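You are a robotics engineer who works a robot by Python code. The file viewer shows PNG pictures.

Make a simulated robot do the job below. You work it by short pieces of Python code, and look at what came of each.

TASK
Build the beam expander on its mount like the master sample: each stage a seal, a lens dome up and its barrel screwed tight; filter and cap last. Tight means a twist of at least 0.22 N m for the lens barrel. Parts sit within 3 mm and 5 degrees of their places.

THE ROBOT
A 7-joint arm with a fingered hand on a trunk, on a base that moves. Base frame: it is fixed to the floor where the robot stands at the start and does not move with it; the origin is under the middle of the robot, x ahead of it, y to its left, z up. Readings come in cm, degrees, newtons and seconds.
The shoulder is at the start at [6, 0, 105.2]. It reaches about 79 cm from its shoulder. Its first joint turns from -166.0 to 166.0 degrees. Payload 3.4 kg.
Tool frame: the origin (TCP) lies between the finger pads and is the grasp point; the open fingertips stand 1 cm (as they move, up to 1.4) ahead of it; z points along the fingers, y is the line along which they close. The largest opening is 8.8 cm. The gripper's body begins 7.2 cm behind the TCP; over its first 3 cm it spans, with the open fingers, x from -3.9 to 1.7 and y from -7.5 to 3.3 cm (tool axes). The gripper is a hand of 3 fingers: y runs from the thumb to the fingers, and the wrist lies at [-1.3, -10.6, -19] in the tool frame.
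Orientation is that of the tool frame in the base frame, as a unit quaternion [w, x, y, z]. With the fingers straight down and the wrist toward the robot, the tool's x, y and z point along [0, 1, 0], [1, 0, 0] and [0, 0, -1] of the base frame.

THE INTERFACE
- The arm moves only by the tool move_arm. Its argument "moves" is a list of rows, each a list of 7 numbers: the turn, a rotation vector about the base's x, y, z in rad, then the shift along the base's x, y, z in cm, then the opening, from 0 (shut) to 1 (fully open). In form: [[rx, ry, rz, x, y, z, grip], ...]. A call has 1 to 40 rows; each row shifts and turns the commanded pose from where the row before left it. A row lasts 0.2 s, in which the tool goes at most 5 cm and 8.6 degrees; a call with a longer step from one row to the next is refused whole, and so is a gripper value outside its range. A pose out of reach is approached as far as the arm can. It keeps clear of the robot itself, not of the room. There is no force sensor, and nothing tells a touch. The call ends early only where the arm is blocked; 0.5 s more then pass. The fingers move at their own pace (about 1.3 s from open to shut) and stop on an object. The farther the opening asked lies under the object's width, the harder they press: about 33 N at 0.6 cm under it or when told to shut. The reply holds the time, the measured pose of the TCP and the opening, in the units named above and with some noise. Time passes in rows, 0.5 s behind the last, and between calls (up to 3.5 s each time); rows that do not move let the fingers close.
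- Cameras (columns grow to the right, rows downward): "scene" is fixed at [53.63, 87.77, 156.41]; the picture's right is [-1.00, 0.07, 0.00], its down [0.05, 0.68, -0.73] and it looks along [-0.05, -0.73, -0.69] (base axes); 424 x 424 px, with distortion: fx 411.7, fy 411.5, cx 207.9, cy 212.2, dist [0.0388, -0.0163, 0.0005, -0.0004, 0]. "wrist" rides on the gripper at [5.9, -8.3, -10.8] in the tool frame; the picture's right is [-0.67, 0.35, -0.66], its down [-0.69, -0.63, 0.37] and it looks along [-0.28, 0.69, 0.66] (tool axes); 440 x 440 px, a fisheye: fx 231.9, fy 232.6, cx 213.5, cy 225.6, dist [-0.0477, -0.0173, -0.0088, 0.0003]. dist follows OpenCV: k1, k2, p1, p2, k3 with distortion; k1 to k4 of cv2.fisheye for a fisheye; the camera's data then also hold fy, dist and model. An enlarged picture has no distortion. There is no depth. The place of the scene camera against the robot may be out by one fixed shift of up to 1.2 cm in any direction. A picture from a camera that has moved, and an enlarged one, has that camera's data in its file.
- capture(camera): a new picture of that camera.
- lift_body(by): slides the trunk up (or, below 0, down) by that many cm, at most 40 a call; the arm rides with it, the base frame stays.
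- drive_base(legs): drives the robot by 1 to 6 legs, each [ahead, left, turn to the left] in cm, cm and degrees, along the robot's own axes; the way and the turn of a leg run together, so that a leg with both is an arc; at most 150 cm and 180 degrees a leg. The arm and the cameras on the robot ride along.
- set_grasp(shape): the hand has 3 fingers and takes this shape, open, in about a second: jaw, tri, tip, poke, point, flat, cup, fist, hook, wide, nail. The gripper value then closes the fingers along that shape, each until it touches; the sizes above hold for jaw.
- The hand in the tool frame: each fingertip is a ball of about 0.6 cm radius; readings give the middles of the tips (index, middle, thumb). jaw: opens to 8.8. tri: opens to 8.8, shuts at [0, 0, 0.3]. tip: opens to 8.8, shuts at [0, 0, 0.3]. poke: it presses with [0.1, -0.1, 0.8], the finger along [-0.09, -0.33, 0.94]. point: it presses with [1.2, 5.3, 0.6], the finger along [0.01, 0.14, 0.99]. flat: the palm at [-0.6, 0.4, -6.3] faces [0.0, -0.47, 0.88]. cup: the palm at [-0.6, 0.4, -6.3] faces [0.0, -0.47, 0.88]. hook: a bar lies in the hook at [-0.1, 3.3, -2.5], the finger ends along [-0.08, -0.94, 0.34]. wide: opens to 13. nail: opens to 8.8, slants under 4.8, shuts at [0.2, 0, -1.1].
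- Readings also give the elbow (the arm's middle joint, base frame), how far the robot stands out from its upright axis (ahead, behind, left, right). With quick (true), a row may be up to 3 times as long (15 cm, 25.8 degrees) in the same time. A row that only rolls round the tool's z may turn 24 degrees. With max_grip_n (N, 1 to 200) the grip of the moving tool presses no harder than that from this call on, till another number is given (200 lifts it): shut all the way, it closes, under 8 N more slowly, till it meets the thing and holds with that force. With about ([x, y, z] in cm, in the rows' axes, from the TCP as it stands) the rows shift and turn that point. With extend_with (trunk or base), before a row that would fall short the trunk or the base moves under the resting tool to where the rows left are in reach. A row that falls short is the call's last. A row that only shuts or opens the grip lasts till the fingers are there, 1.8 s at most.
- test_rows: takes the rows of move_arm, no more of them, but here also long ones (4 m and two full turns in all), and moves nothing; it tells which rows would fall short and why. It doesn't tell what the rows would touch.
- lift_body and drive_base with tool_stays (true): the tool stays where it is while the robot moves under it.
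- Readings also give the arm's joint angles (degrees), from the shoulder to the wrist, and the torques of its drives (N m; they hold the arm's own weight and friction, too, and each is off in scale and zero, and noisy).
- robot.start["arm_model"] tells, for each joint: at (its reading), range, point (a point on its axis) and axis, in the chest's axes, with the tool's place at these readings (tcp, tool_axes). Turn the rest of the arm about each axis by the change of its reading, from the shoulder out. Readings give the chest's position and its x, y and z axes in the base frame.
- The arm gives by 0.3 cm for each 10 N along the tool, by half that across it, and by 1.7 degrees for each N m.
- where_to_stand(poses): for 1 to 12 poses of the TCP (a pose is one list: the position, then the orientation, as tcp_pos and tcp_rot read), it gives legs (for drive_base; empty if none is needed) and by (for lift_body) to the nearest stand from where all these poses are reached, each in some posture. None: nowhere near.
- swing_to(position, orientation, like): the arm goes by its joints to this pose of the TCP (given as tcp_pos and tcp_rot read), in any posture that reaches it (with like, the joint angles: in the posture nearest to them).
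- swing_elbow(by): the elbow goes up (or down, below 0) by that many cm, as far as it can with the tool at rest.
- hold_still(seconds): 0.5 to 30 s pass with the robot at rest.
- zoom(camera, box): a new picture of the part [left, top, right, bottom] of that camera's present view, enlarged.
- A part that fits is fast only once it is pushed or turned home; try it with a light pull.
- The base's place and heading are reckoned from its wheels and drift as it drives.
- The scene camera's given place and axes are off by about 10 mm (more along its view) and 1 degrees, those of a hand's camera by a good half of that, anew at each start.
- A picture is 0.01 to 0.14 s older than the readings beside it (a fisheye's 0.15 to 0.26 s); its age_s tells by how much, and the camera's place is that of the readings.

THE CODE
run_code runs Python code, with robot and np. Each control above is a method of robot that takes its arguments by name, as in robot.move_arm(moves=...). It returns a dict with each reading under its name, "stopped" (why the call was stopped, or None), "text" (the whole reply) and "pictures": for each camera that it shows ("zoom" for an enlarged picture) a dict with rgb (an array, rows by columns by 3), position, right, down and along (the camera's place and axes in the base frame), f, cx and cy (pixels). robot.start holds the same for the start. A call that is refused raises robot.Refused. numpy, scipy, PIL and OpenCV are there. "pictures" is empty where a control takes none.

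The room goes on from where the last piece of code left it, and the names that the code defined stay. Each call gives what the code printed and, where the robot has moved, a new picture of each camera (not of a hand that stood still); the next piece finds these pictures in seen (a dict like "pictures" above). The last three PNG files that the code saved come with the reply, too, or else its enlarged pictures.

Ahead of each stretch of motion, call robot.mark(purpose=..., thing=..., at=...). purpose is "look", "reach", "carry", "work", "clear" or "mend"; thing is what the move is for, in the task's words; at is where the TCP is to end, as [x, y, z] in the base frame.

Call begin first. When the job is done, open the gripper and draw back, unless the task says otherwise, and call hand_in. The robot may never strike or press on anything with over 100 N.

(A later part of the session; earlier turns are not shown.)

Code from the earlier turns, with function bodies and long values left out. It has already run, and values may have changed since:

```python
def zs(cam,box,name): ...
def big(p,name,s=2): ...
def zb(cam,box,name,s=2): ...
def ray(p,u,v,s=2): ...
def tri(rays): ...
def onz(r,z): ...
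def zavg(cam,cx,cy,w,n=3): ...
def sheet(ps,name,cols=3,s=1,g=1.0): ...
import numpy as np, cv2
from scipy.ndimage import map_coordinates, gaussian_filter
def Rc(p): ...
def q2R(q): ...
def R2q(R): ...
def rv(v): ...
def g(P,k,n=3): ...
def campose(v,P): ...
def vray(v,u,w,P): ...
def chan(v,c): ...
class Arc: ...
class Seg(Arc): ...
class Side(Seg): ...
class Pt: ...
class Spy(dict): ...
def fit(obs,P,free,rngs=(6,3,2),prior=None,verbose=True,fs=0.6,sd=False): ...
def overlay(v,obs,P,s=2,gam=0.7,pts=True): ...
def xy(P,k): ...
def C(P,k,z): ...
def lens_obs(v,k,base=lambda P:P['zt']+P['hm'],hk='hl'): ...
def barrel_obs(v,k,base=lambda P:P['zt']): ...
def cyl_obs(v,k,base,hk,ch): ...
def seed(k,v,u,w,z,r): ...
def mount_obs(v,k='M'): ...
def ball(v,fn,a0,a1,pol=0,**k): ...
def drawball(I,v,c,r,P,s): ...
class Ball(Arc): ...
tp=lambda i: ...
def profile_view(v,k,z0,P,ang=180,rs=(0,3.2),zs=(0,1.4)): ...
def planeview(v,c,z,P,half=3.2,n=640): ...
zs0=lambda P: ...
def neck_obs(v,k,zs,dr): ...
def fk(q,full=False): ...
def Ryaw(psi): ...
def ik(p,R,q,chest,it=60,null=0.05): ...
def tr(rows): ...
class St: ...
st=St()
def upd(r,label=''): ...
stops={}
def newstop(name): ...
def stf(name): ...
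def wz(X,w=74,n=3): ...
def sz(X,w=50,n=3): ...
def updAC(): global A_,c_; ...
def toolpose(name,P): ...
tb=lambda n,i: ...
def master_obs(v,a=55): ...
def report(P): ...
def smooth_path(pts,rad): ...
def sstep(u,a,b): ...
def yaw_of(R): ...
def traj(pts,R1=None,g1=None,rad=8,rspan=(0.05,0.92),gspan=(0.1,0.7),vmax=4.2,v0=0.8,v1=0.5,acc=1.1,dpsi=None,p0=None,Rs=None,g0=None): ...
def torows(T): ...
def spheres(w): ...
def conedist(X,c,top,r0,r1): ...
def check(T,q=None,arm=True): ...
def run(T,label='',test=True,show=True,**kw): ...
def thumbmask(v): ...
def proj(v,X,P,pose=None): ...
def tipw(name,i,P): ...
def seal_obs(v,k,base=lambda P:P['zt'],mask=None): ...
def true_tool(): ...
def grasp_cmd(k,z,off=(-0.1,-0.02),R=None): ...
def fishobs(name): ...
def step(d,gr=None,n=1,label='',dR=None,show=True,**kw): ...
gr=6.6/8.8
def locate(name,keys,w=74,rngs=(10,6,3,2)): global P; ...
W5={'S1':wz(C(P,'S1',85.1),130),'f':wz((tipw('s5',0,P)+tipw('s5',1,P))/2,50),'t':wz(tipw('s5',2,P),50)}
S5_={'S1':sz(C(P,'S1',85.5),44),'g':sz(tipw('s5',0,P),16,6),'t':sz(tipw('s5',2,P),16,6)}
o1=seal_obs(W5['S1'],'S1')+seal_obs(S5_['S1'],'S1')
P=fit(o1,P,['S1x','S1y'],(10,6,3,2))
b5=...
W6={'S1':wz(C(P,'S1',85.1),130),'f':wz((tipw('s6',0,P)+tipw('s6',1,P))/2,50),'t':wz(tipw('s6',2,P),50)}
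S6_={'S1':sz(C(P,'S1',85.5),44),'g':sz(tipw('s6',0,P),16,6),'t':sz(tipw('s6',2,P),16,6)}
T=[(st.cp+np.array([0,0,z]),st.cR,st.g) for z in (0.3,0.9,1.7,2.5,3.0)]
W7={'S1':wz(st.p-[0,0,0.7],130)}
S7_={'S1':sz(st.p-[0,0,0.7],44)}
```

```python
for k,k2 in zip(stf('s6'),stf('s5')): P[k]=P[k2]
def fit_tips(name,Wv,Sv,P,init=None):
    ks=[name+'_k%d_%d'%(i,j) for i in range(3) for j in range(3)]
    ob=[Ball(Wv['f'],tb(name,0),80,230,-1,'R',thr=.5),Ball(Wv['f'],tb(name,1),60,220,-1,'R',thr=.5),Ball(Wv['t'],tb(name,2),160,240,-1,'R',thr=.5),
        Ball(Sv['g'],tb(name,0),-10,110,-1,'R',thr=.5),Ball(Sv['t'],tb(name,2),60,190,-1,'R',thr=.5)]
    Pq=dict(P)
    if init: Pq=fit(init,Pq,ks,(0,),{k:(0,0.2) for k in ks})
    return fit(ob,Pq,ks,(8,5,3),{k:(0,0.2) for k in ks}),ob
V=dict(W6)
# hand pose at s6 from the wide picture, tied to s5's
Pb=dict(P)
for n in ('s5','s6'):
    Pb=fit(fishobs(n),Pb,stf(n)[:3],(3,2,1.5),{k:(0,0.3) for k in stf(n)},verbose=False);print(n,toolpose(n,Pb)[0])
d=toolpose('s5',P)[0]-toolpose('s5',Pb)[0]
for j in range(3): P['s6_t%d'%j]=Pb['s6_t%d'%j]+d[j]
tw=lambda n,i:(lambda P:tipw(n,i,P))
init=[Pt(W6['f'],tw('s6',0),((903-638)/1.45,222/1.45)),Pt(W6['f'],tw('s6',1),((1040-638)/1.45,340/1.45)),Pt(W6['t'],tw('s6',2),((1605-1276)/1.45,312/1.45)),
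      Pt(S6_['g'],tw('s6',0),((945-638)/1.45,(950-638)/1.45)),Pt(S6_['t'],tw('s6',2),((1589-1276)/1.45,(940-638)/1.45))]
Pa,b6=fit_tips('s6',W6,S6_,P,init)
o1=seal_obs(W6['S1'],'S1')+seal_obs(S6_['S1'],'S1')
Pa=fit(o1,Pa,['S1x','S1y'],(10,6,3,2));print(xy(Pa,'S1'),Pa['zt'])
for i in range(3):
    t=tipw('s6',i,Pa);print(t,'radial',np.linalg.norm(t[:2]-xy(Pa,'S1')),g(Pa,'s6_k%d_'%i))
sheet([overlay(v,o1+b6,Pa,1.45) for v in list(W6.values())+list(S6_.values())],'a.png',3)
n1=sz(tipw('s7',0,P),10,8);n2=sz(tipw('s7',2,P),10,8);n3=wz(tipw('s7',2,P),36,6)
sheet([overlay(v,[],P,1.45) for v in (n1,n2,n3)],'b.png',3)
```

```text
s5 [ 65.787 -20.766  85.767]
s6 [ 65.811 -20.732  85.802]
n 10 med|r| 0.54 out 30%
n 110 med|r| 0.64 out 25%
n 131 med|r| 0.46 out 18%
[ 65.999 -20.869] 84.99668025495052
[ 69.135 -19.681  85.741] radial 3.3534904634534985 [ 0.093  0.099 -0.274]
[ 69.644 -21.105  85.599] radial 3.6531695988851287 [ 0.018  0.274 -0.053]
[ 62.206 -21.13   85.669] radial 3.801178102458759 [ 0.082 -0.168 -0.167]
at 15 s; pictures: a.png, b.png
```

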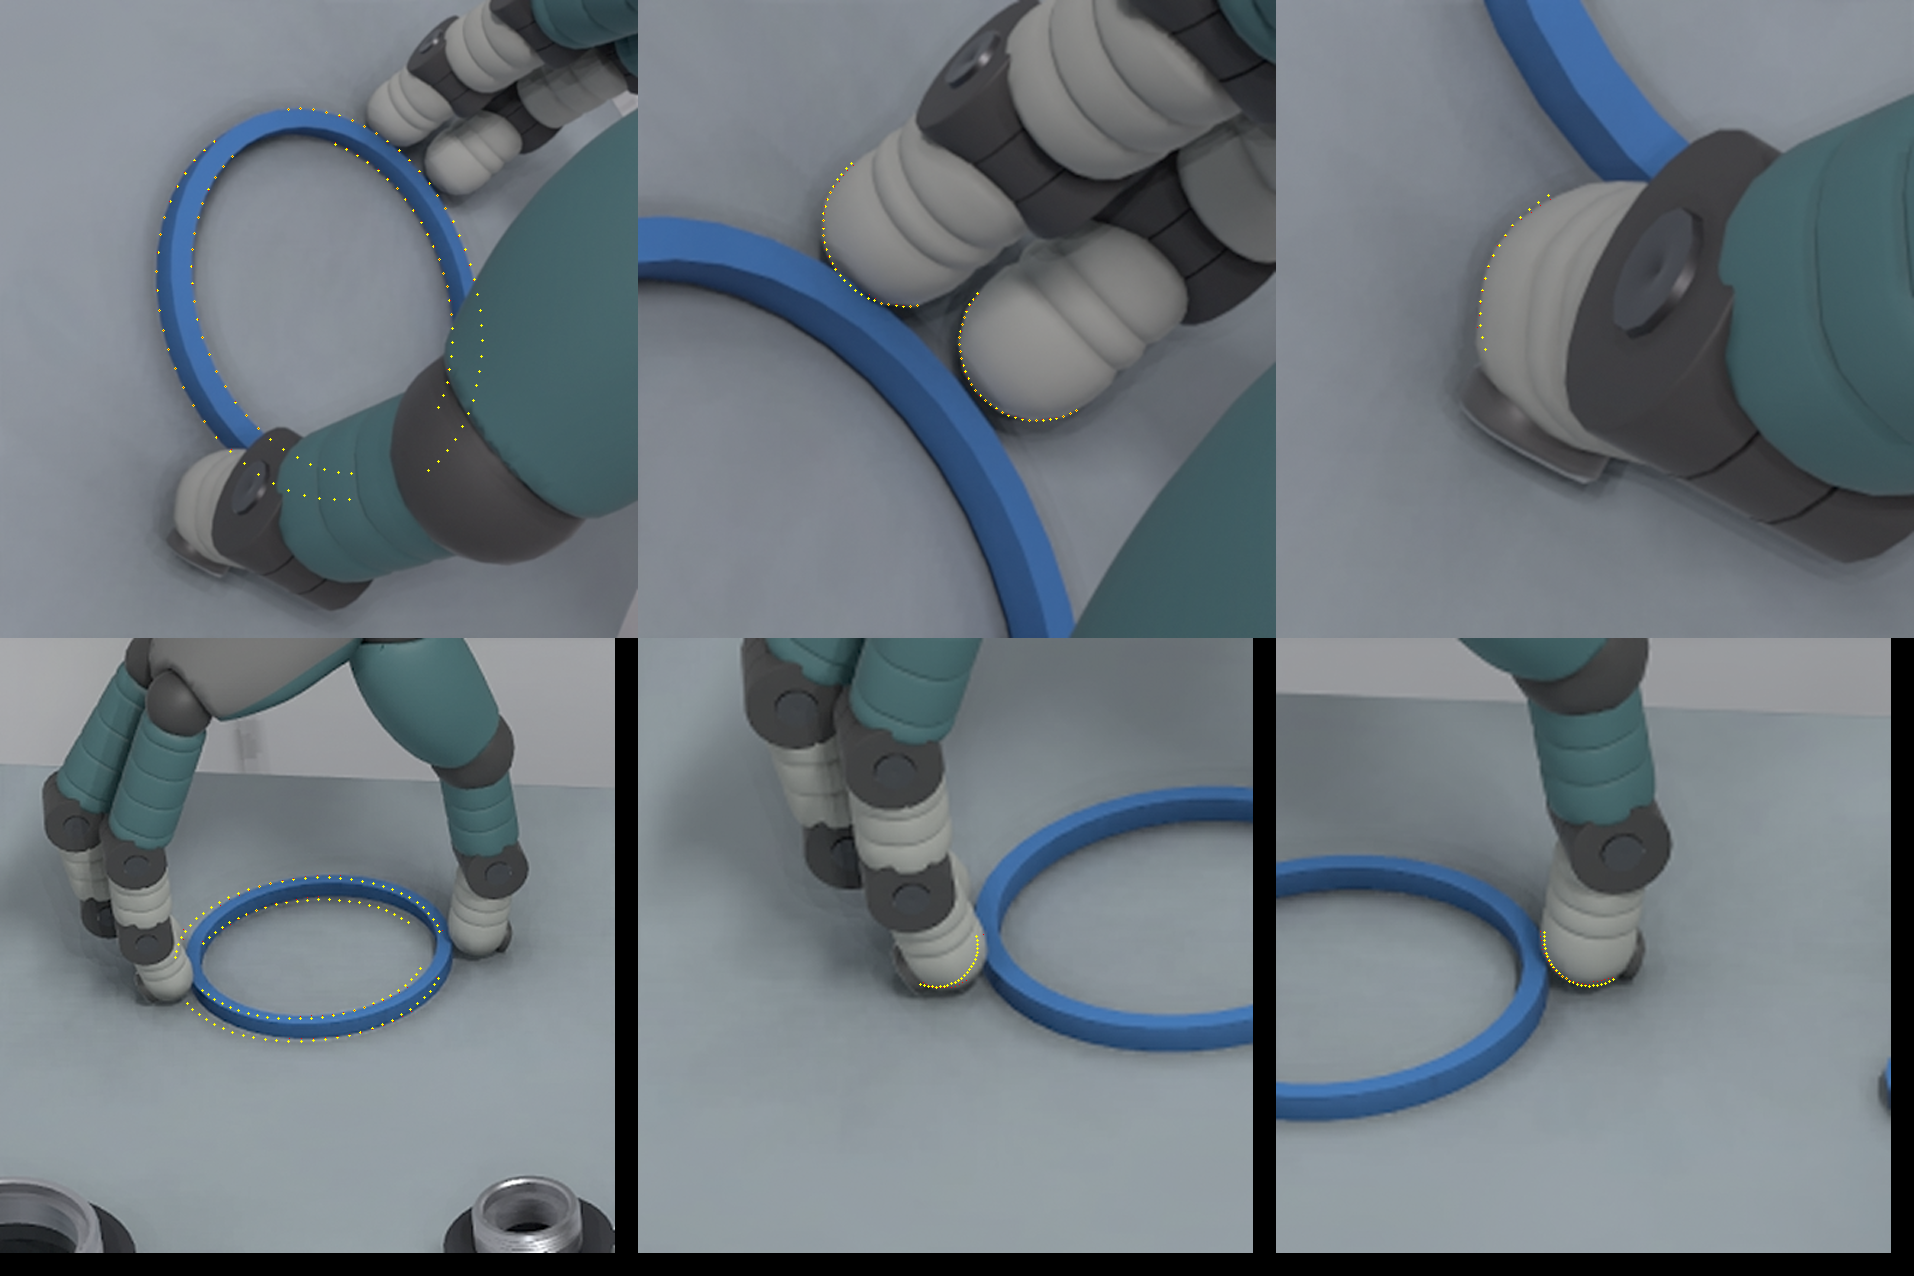

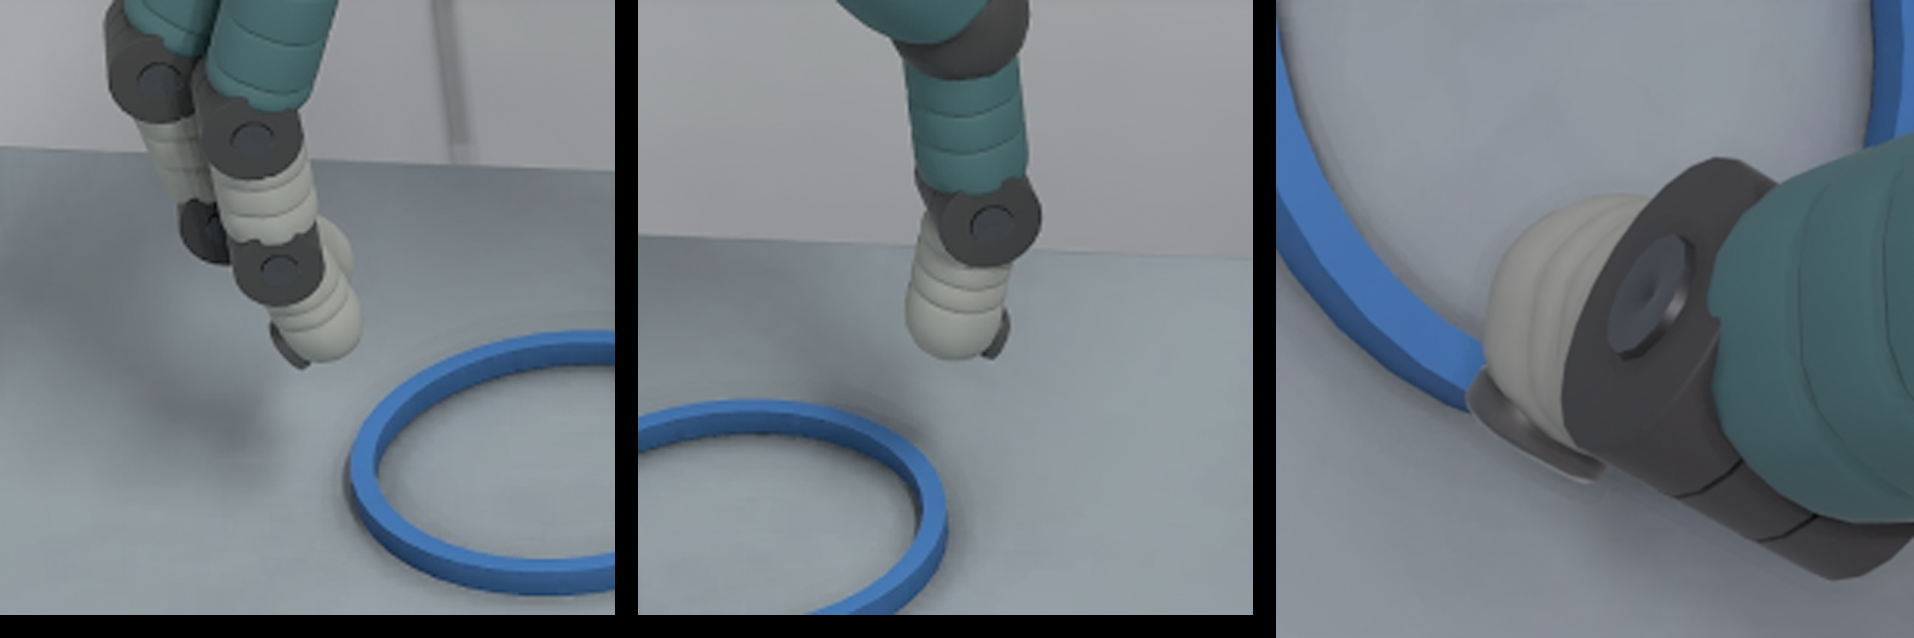

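```python
import itertools
def escore(obs,P):
    tot=0
    for o in obs:
        u,n=o.normals(P); J=chan(o.v,o.ch); H,W=J.shape
        f=lambda q: map_coordinates(J,[q[:,1]-.5,q[:,0]-.5],order=1,mode='nearest')
        if o.pol=='ridge': G=2*f(u)-f(u+5*n)-f(u-5*n)
        else:
            G=f(u+2*n)-f(u-2*n); G=abs(G) if o.pol==0 else G*o.pol
        tot+=np.clip(G,0,20).sum()*o.w
    return tot
def coarse(obs,P,keys,rng,stp):
    best=(-1,None);t=np.arange(-rng,rng+1e-6,stp)
    for d in itertools.product(t,repeat=len(keys)):
        Q=dict(P)
        for k,x in zip(keys,d): Q[k]=P.get(k,0)+x
        s=escore(obs,Q)
        if s>best[0]: best=(s,Q)
    return best[1]
os_=seal_obs(S6_['S1'],'S1');ow=seal_obs(W6['S1'],'S1')
Pa=coarse(os_,P,['S1x','S1y'],0.4,0.05);Pa=fit(os_,Pa,['S1x','S1y'],(3,2));print(xy(Pa,'S1'))
Pa=coarse(ow,Pa,stf('s6')[:2],0.4,0.05);Pa=fit(ow,Pa,stf('s6')[:3],(4,3,2));print(toolpose('s6',Pa)[0])
Pa,b6=fit_tips('s6',W6,S6_,Pa,init)
for i in range(3):
    t=tipw('s6',i,Pa);print(t,'radial',np.linalg.norm(t[:2]-xy(Pa,'S1')),g(Pa,'s6_k%d_'%i))
sheet([overlay(v,os_+ow+b6,Pa,1.45) for v in list(W6.values())+list(S6_.values())],'a.png',3)
```

```text
n 112 med|r| 0.26 out 0%
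[ 65.778 -20.977]
n 78 med|r| 0.27 out 4%
[ 65.593 -20.838  85.819]
n 10 med|r| 1.58 out 60%
n 112 med|r| 0.37 out 8%
[ 69.042 -19.826  85.617] radial 3.4609871989917687 [ 0.037  0.226 -0.143]
[ 69.417 -21.214  85.606] radial 3.6467679069347705 [ 0.018  0.274 -0.053]
[ 62.071 -21.327  85.443] radial 3.7229707651312705 [-0.019 -0.091  0.066]
at 15 s; pictures: a.png
```

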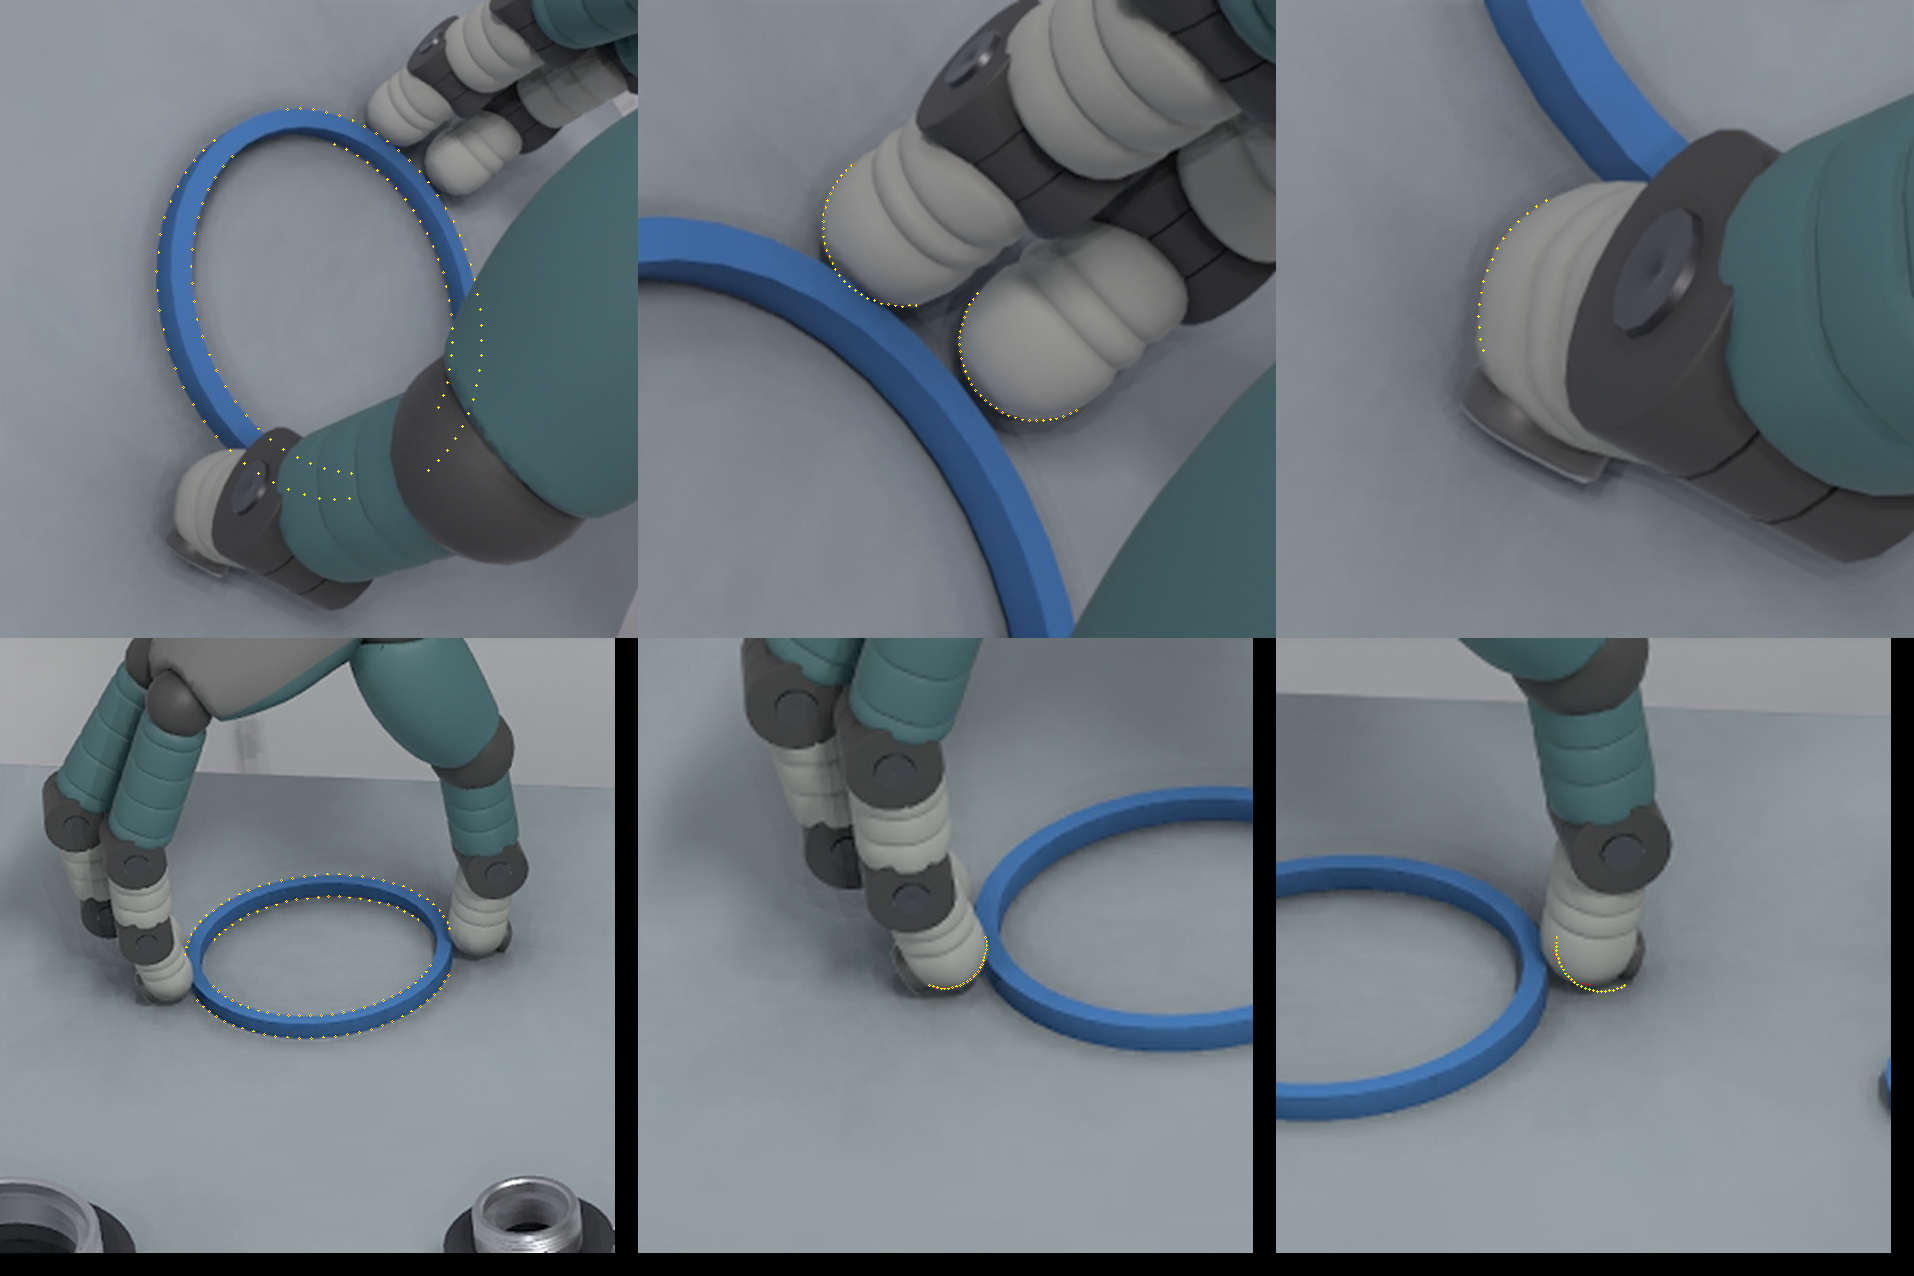

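```python
os_=seal_obs(S7_['S1'],'S1')
Pa=coarse(os_,Pa,['S1x','S1y'],0.4,0.05);Pa=fit(os_,Pa,['S1x','S1y'],(3,2));print(xy(Pa,'S1'))
P['S1x'],P['S1y']=xy(Pa,'S1')
robot.mark(purpose='mend',thing='seal of stage 1',at=[65.8,-20.9,85.85])
tg=np.r_[xy(P,'S1')+np.array([0.006,0.10])-np.array([0.19,-0.21]),85.84];print(tg,st.cp)
T=traj([tg+[0,0,1.0],tg],g1=6.5/8.8,gspan=(-0.1,0.0),rad=1.0,vmax=1.0,v0=0.3,v1=0.2,acc=0.3)
run(T+[T[-1]],'down S1',test=False)
r=step([0,0,0],5.0/8.8,1,'close S1',max_grip_n=4)
r=step([0,0,0],None,2,'wait')
newstop('s8');updAC()
W8={'S1':wz(C(P,'S1',85.1),130),'f':wz((tipw('s8',0,P)+tipw('s8',1,P))/2,50),'t':wz(tipw('s8',2,P),50)}
S8_={'S1':sz(C(P,'S1',85.5),44),'g':sz(tipw('s8',0,P),16,6),'t':sz(tipw('s8',2,P),16,6)}
sheet([overlay(v,[],P,1.45) for v in list(W8.values())+list(S8_.values())],'a.png',3)
```

```text
n 112 med|r| 0.25 out 0%
[ 65.886 -20.98 ]
[ 65.702 -20.67   85.84 ] [ 65.647 -20.557  88.73 ]
down S1 t 16.4 tcp [ 65.7  -20.91  85.91] err [-0.   -0.24  0.07] rot err [ 0.1  -0.24  0.03] w 6.6 tips [[0.51, 3.76, 0.41], [-0.96, 3.91, 0.26], [0.0, -3.84, 0.36]] q [-108.4, -72.0, -108.6, 61.6, -47.4, 49.4, -30.0] tq [0.87, 7.75, 2.37, -1.68, -0.04, -0.18, -0.07]
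close S1 t 17.2 tcp [ 65.67 -20.9   85.91] err [-0.03 -0.23  0.07] rot err [ 0.09 -0.08  0.03] w 5.58 tips [[0.48, 3.28, 0.42], [-0.92, 3.32, 0.25], [-0.03, -3.5, 0.34]] q [-108.4, -72.0, -108.6, 61.6, -47.4, 49.4, -30.0] tq [-0.18, 7.97, 2.08, -2.3, 0.0, -0.06, 0.0]
wait t 17.9 tcp [ 65.69 -20.9   85.92] err [-0.01 -0.23  0.08] rot err [ 0.1  -0.24  0.03] w 5.29 tips [[0.59, 3.25, 0.4], [-0.88, 3.25, 0.38], [-0.01, -3.24, 0.3]] q [-108.4, -72.0, -108.6, 61.6, -47.4, 49.5, -30.0] tq [0.49, 7.61, 2.07, -1.81, -0.03, -0.07, -0.04]
at 18 s; pictures: scene, wrist, a.png
```

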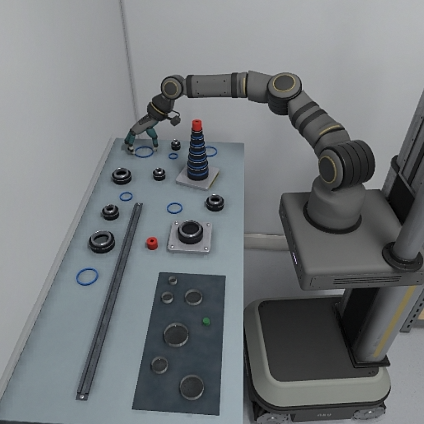

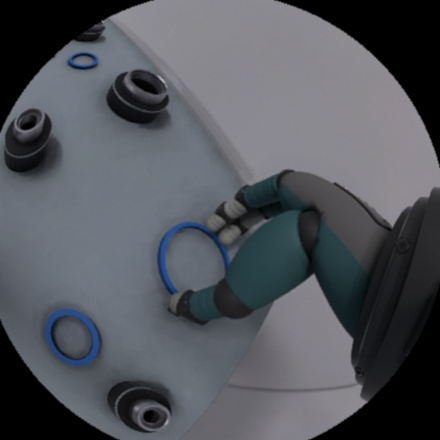

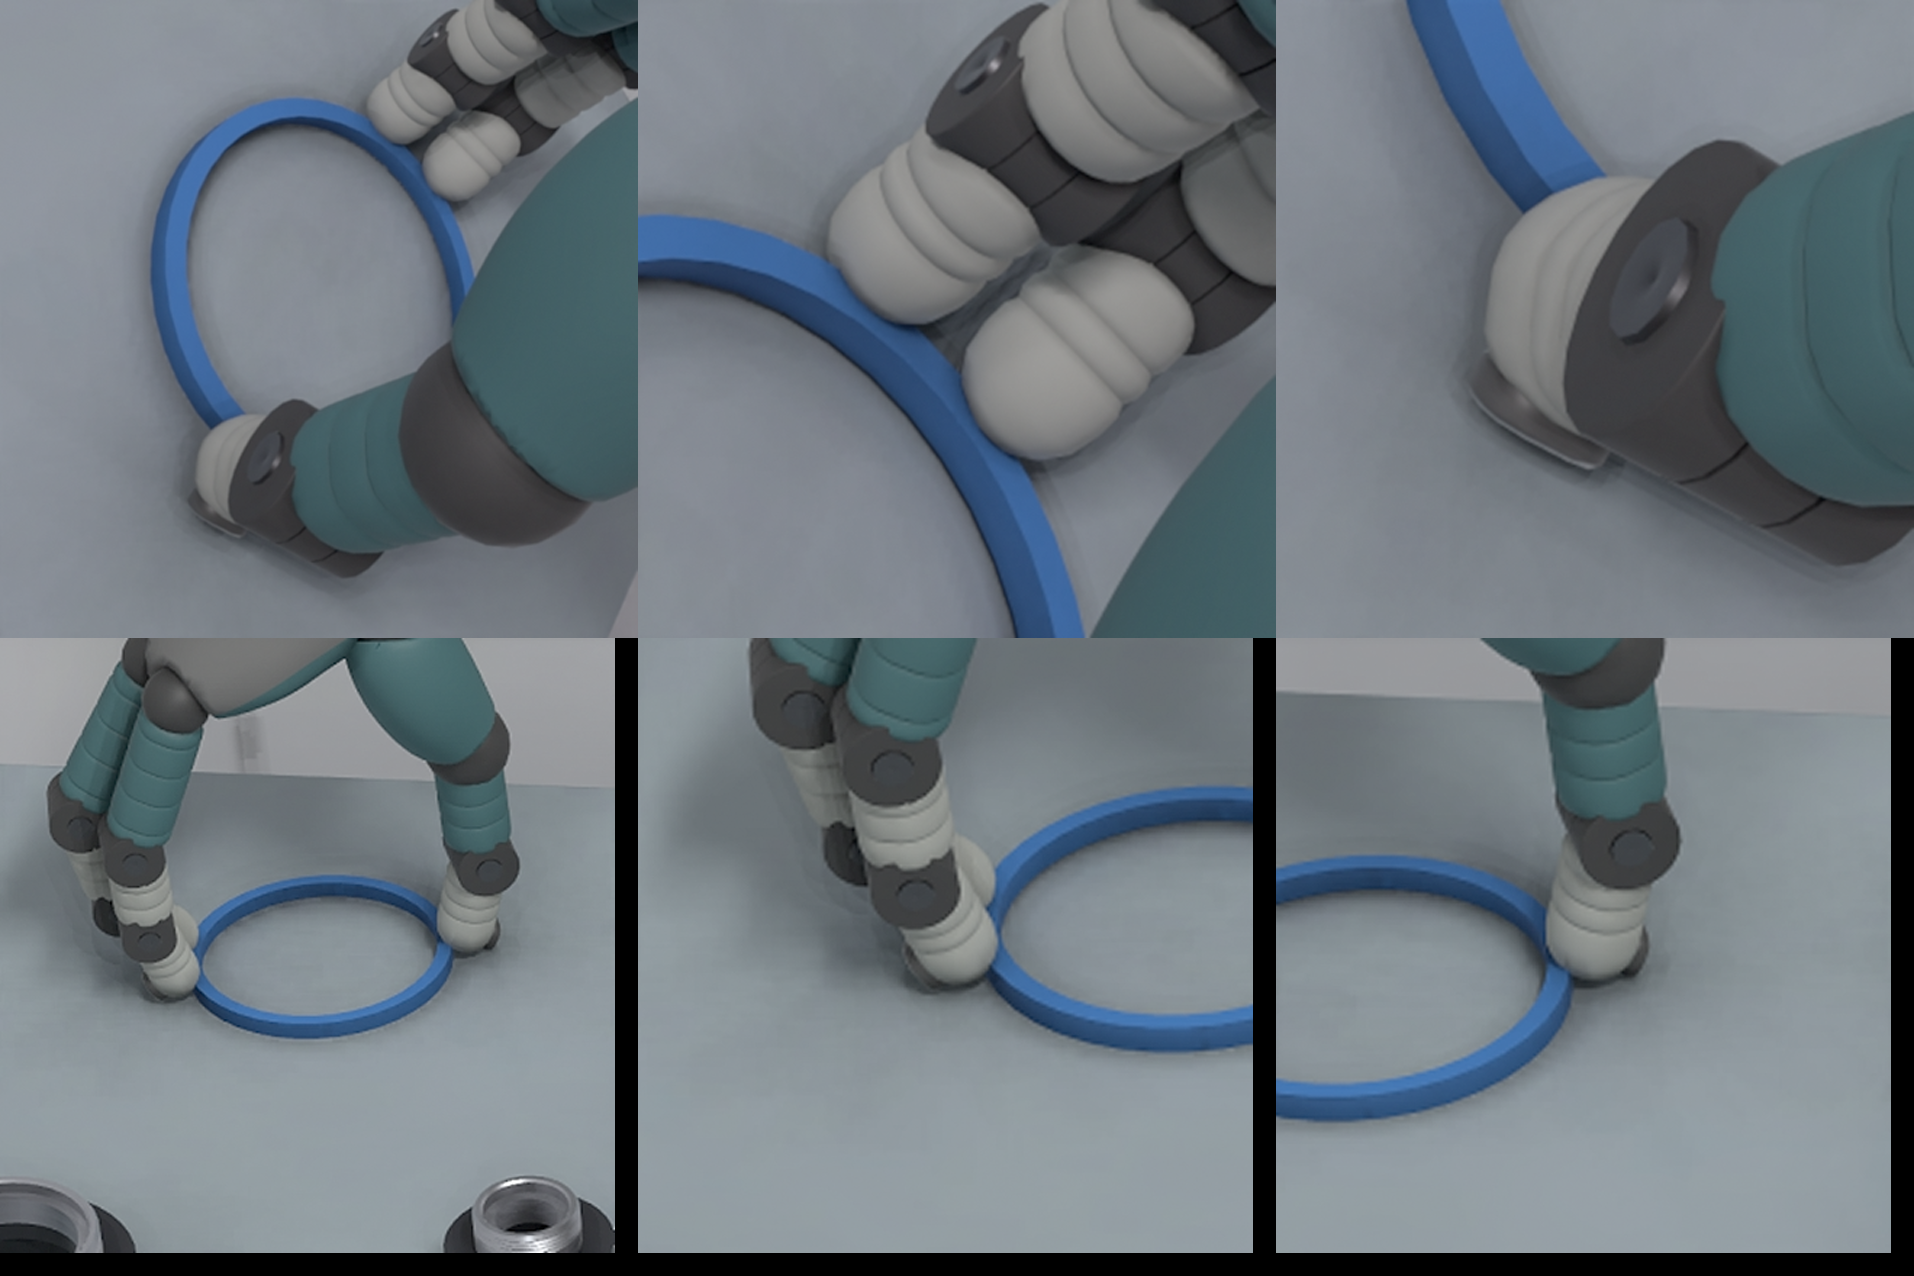

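```python
V8,o8=locate('s8',['B2','B4','S5','S6','B6','B5'],rngs=(14,10,6,3,2))
os_=seal_obs(S8_['S1'],'S1');ow=seal_obs(W8['S1'],'S1')
Pa=coarse(os_,P,['S1x','S1y'],0.4,0.05);Pa=fit(os_,Pa,['S1x','S1y'],(3,2));print(xy(Pa,'S1'))
Pb=coarse(ow,Pa,['S1x','S1y'],0.4,0.05);Pb=fit(ow,Pb,['S1x','S1y'],(3,2));print(xy(Pb,'S1'))
init=[Pt(W8['f'],tw('s8',0),((910-638)/1.45,240/1.45)),Pt(W8['f'],tw('s8',1),((1043-638)/1.45,380/1.45)),Pt(W8['t'],tw('s8',2),((1615-1276)/1.45,305/1.45)),
      Pt(S8_['g'],tw('s8',0),((956-638)/1.45,(945-638)/1.45)),Pt(S8_['t'],tw('s8',2),((1592-1276)/1.45,(934-638)/1.45))]
Pa,b8=fit_tips('s8',W8,S8_,Pa,init)
for i in range(3):
    t=tipw('s8',i,Pa);print(t,'radial',np.linalg.norm(t[:2]-xy(Pa,'S1')),g(Pa,'s8_k%d_'%i))
sheet([overlay(v,os_+ow+b8,Pa,1.45) for v in list(W8.values())+list(S8_.values())],'a.png',3)
```

```text
n 494 med|r| 0.22 out 6%
tool [ 65.796 -20.866  85.79 ] [ 0.029 -0.085 -0.213] [ 0.021  0.055 -0.085]
n 105 med|r| 0.25 out 2%
[ 65.768 -20.974]
n 73 med|r| 0.29 out 3%
[ 65.762 -20.935]
n 10 med|r| 0.36 out 10%
n 126 med|r| 0.53 out 22%
[ 68.892 -19.881  85.666] radial 3.3095879138585262 [-0.078 -0.036 -0.243]
[ 69.087 -21.312  85.634] radial 3.336008209491209 [-0.006 -0.022 -0.245]
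[ 62.472 -21.233  85.712] radial 3.306593867722192 [ 0.122 -0.146 -0.23 ]
at 18 s; pictures: a.png
```

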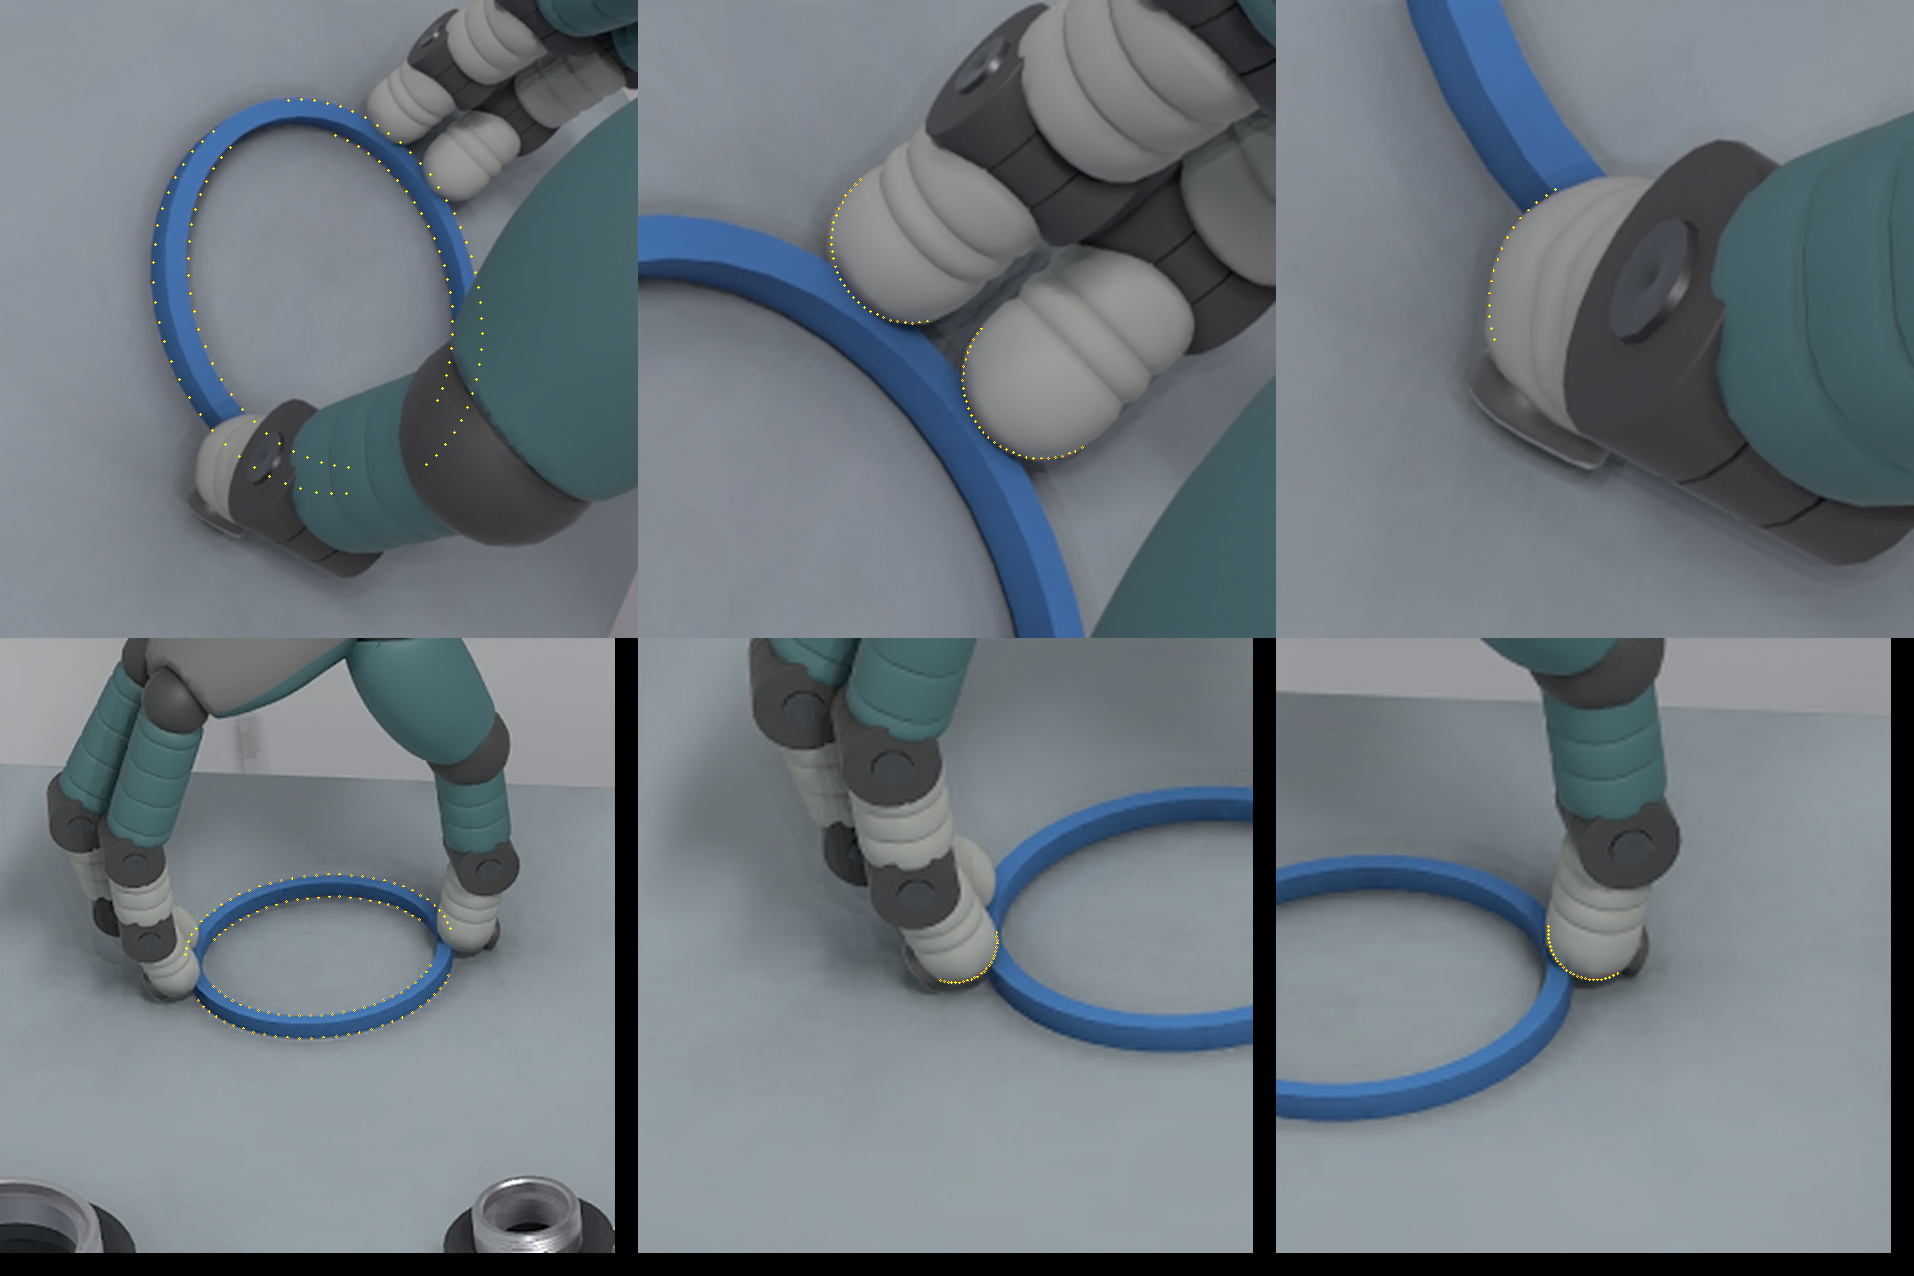

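```python
P['S1x'],P['S1y']=xy(Pa,'S1')
robot.mark(purpose='carry',thing='seal of stage 1',at=[52.55,17.4,89.0])
T=[(st.cp+np.array([0,0,z]),st.cR,st.g) for z in (0.2,0.5,1.0,1.4,1.5,1.5)]
run(T,'lift S1',test=False)
newstop('s9');updAC()
W9={'S1':wz(st.p-[0,0,0.7],130)};S9_={'S1':sz(st.p-[0,0,0.7],44)}
sheet([overlay(v,[],P,2) for v in list(W9.values())+list(S9_.values())],'a.png',2)
```

```text
lift S1 t 19.3 tcp [ 65.87 -20.84  87.31] err [ 0.17 -0.17 -0.03] rot err [ 0.17 -0.15  0.03] w 4.91 tips [[0.49, 3.14, 0.38], [-0.95, 2.95, 0.37], [0.04, -3.1, 0.32]] q [-108.7, -70.9, -107.9, 60.8, -47.0, 51.0, -29.8] tq [-0.07, 8.89, 2.91, -2.72, 0.2, -0.31, 0.0]
at 19 s; pictures: scene, wrist, a.png
```

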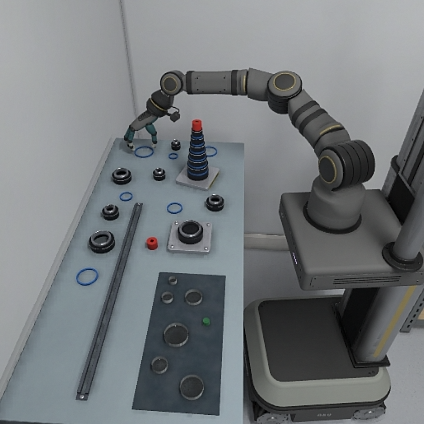

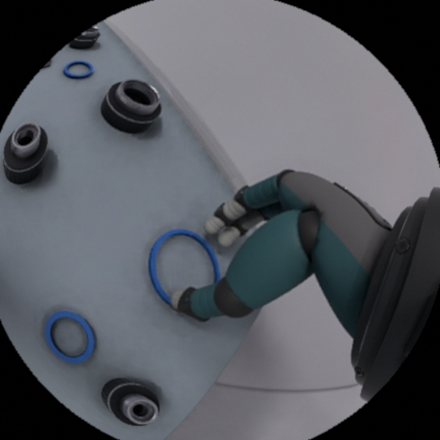

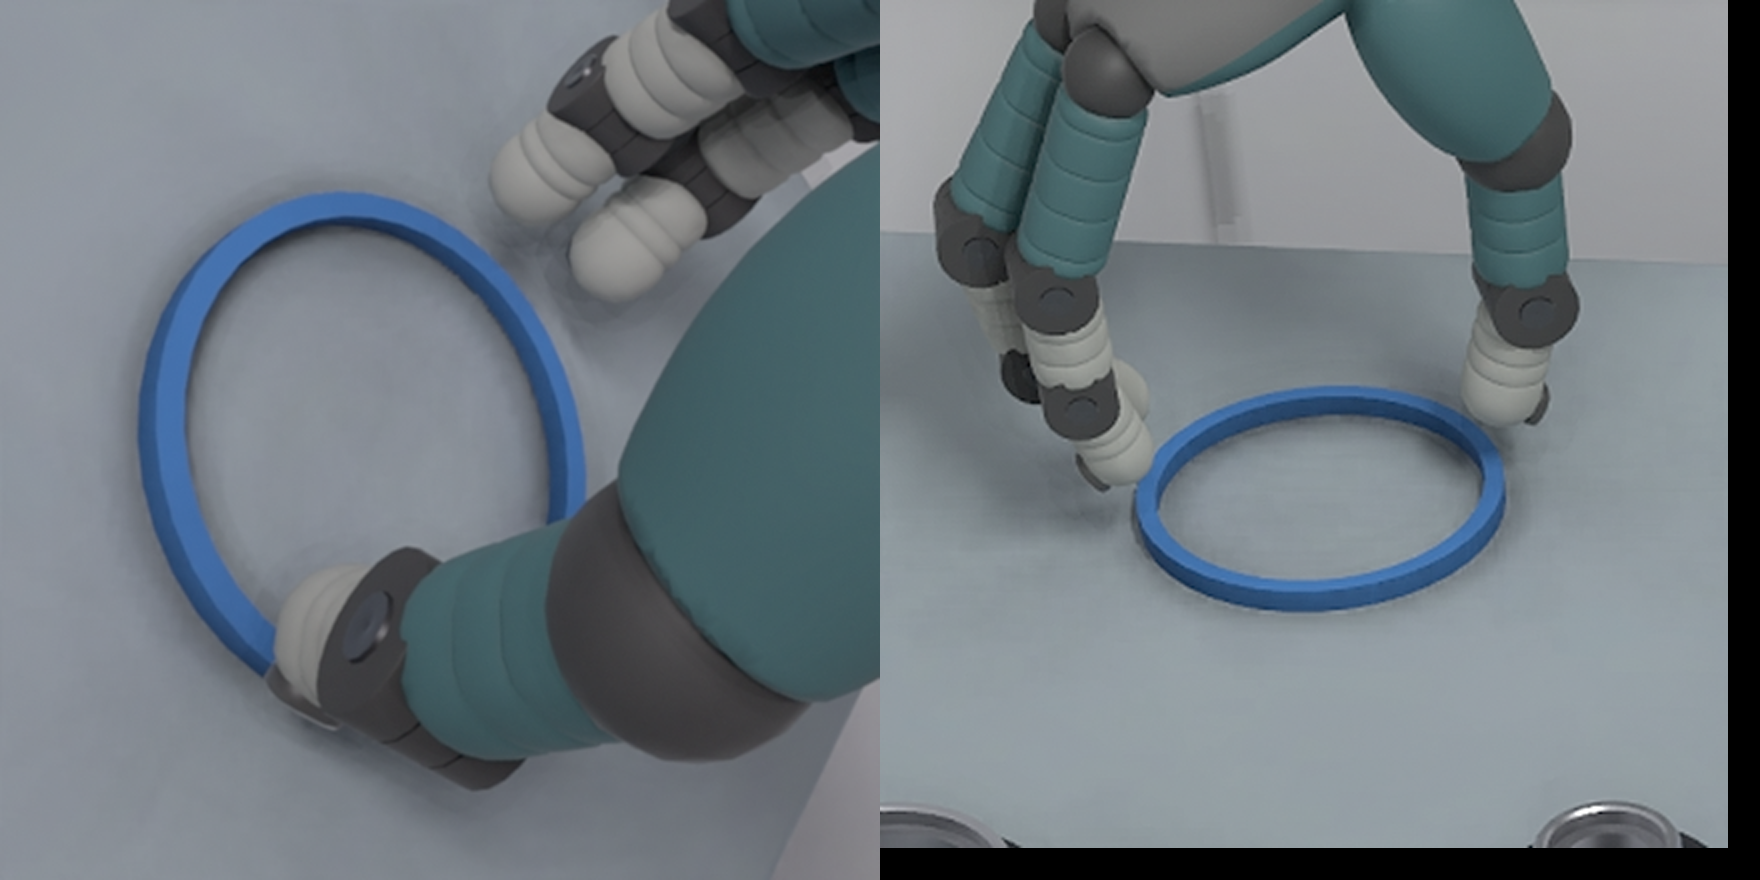

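```python
robot.mark(purpose='mend',thing='seal of stage 1',at=[65.8,-20.9,85.0])
r=upd(robot.set_grasp(shape='nail'),'nail');st.g=1;print(r['text'])
step([0,0,0],4.8/8.8,1,'nail 4.8',max_grip_n=20)
newstop('s10');updAC()
W10={'S1':wz(st.p,130),'f':wz(tipw('s10',0,P),50),'t':wz(tipw('s10',2,P),50)}
S10_={'S1':sz(st.p,44),'g':sz(tipw('s10',0,P),12,8),'t':sz(tipw('s10',2,P),12,8)}
sheet([overlay(v,[],P,1.45) for v in list(W10.values())+list(S10_.values())],'a.png',3)
```

```text
time: 20.2
tcp_pos: [65.89, -20.84, 87.32]
tcp_rot: [0.0, 0.656, 0.755, 0.001]
gripper_width: 7.78
shape: nail
fingertips: [[0.07, 4.68, 0.19], [-0.64, -0.31, -3.52], [0.06, -4.89, 0.24]]
joint angles: [-108.7, -70.9, -107.9, 60.8, -47.0, 51.0, -29.8]
joint torques: [0.36, 8.76, 2.88, -2.44, 0.14, -0.37, 0.0]
elbow: [26.16, -12.87, 107.75]
trunk travel left (down, up): [-47.5, 11.5]
robot x, y, heading: [9.29, 10.09, -0.3]
stands out: [62.2, 27.3, 26.8, 38.4]
chest position: [9.1, 9.91, 100.15]
chest axes: [[1.0, -0.0007, 0.0002], [0.0007, 1.0, 0.0003], [-0.0002, -0.0003, 1.0]]
nail 4.8 t 22.6 tcp [ 65.89 -20.84  87.31] err [ 0.19 -0.17 -0.03] rot err [ 0.09 -0.08  0.03] w 4.68 tips [[0.02, 2.8, -0.95], [-0.59, -0.26, -4.01], [0.02, -3.01, -1.09]] q [-108.7, -70.9, -107.9, 60.8, -47.0, 51.0, -29.8] tq [0.39, 8.7, 2.88, -2.45, 0.18, -0.38, 0.0]
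at 23 s; pictures: scene, wrist, a.png
```

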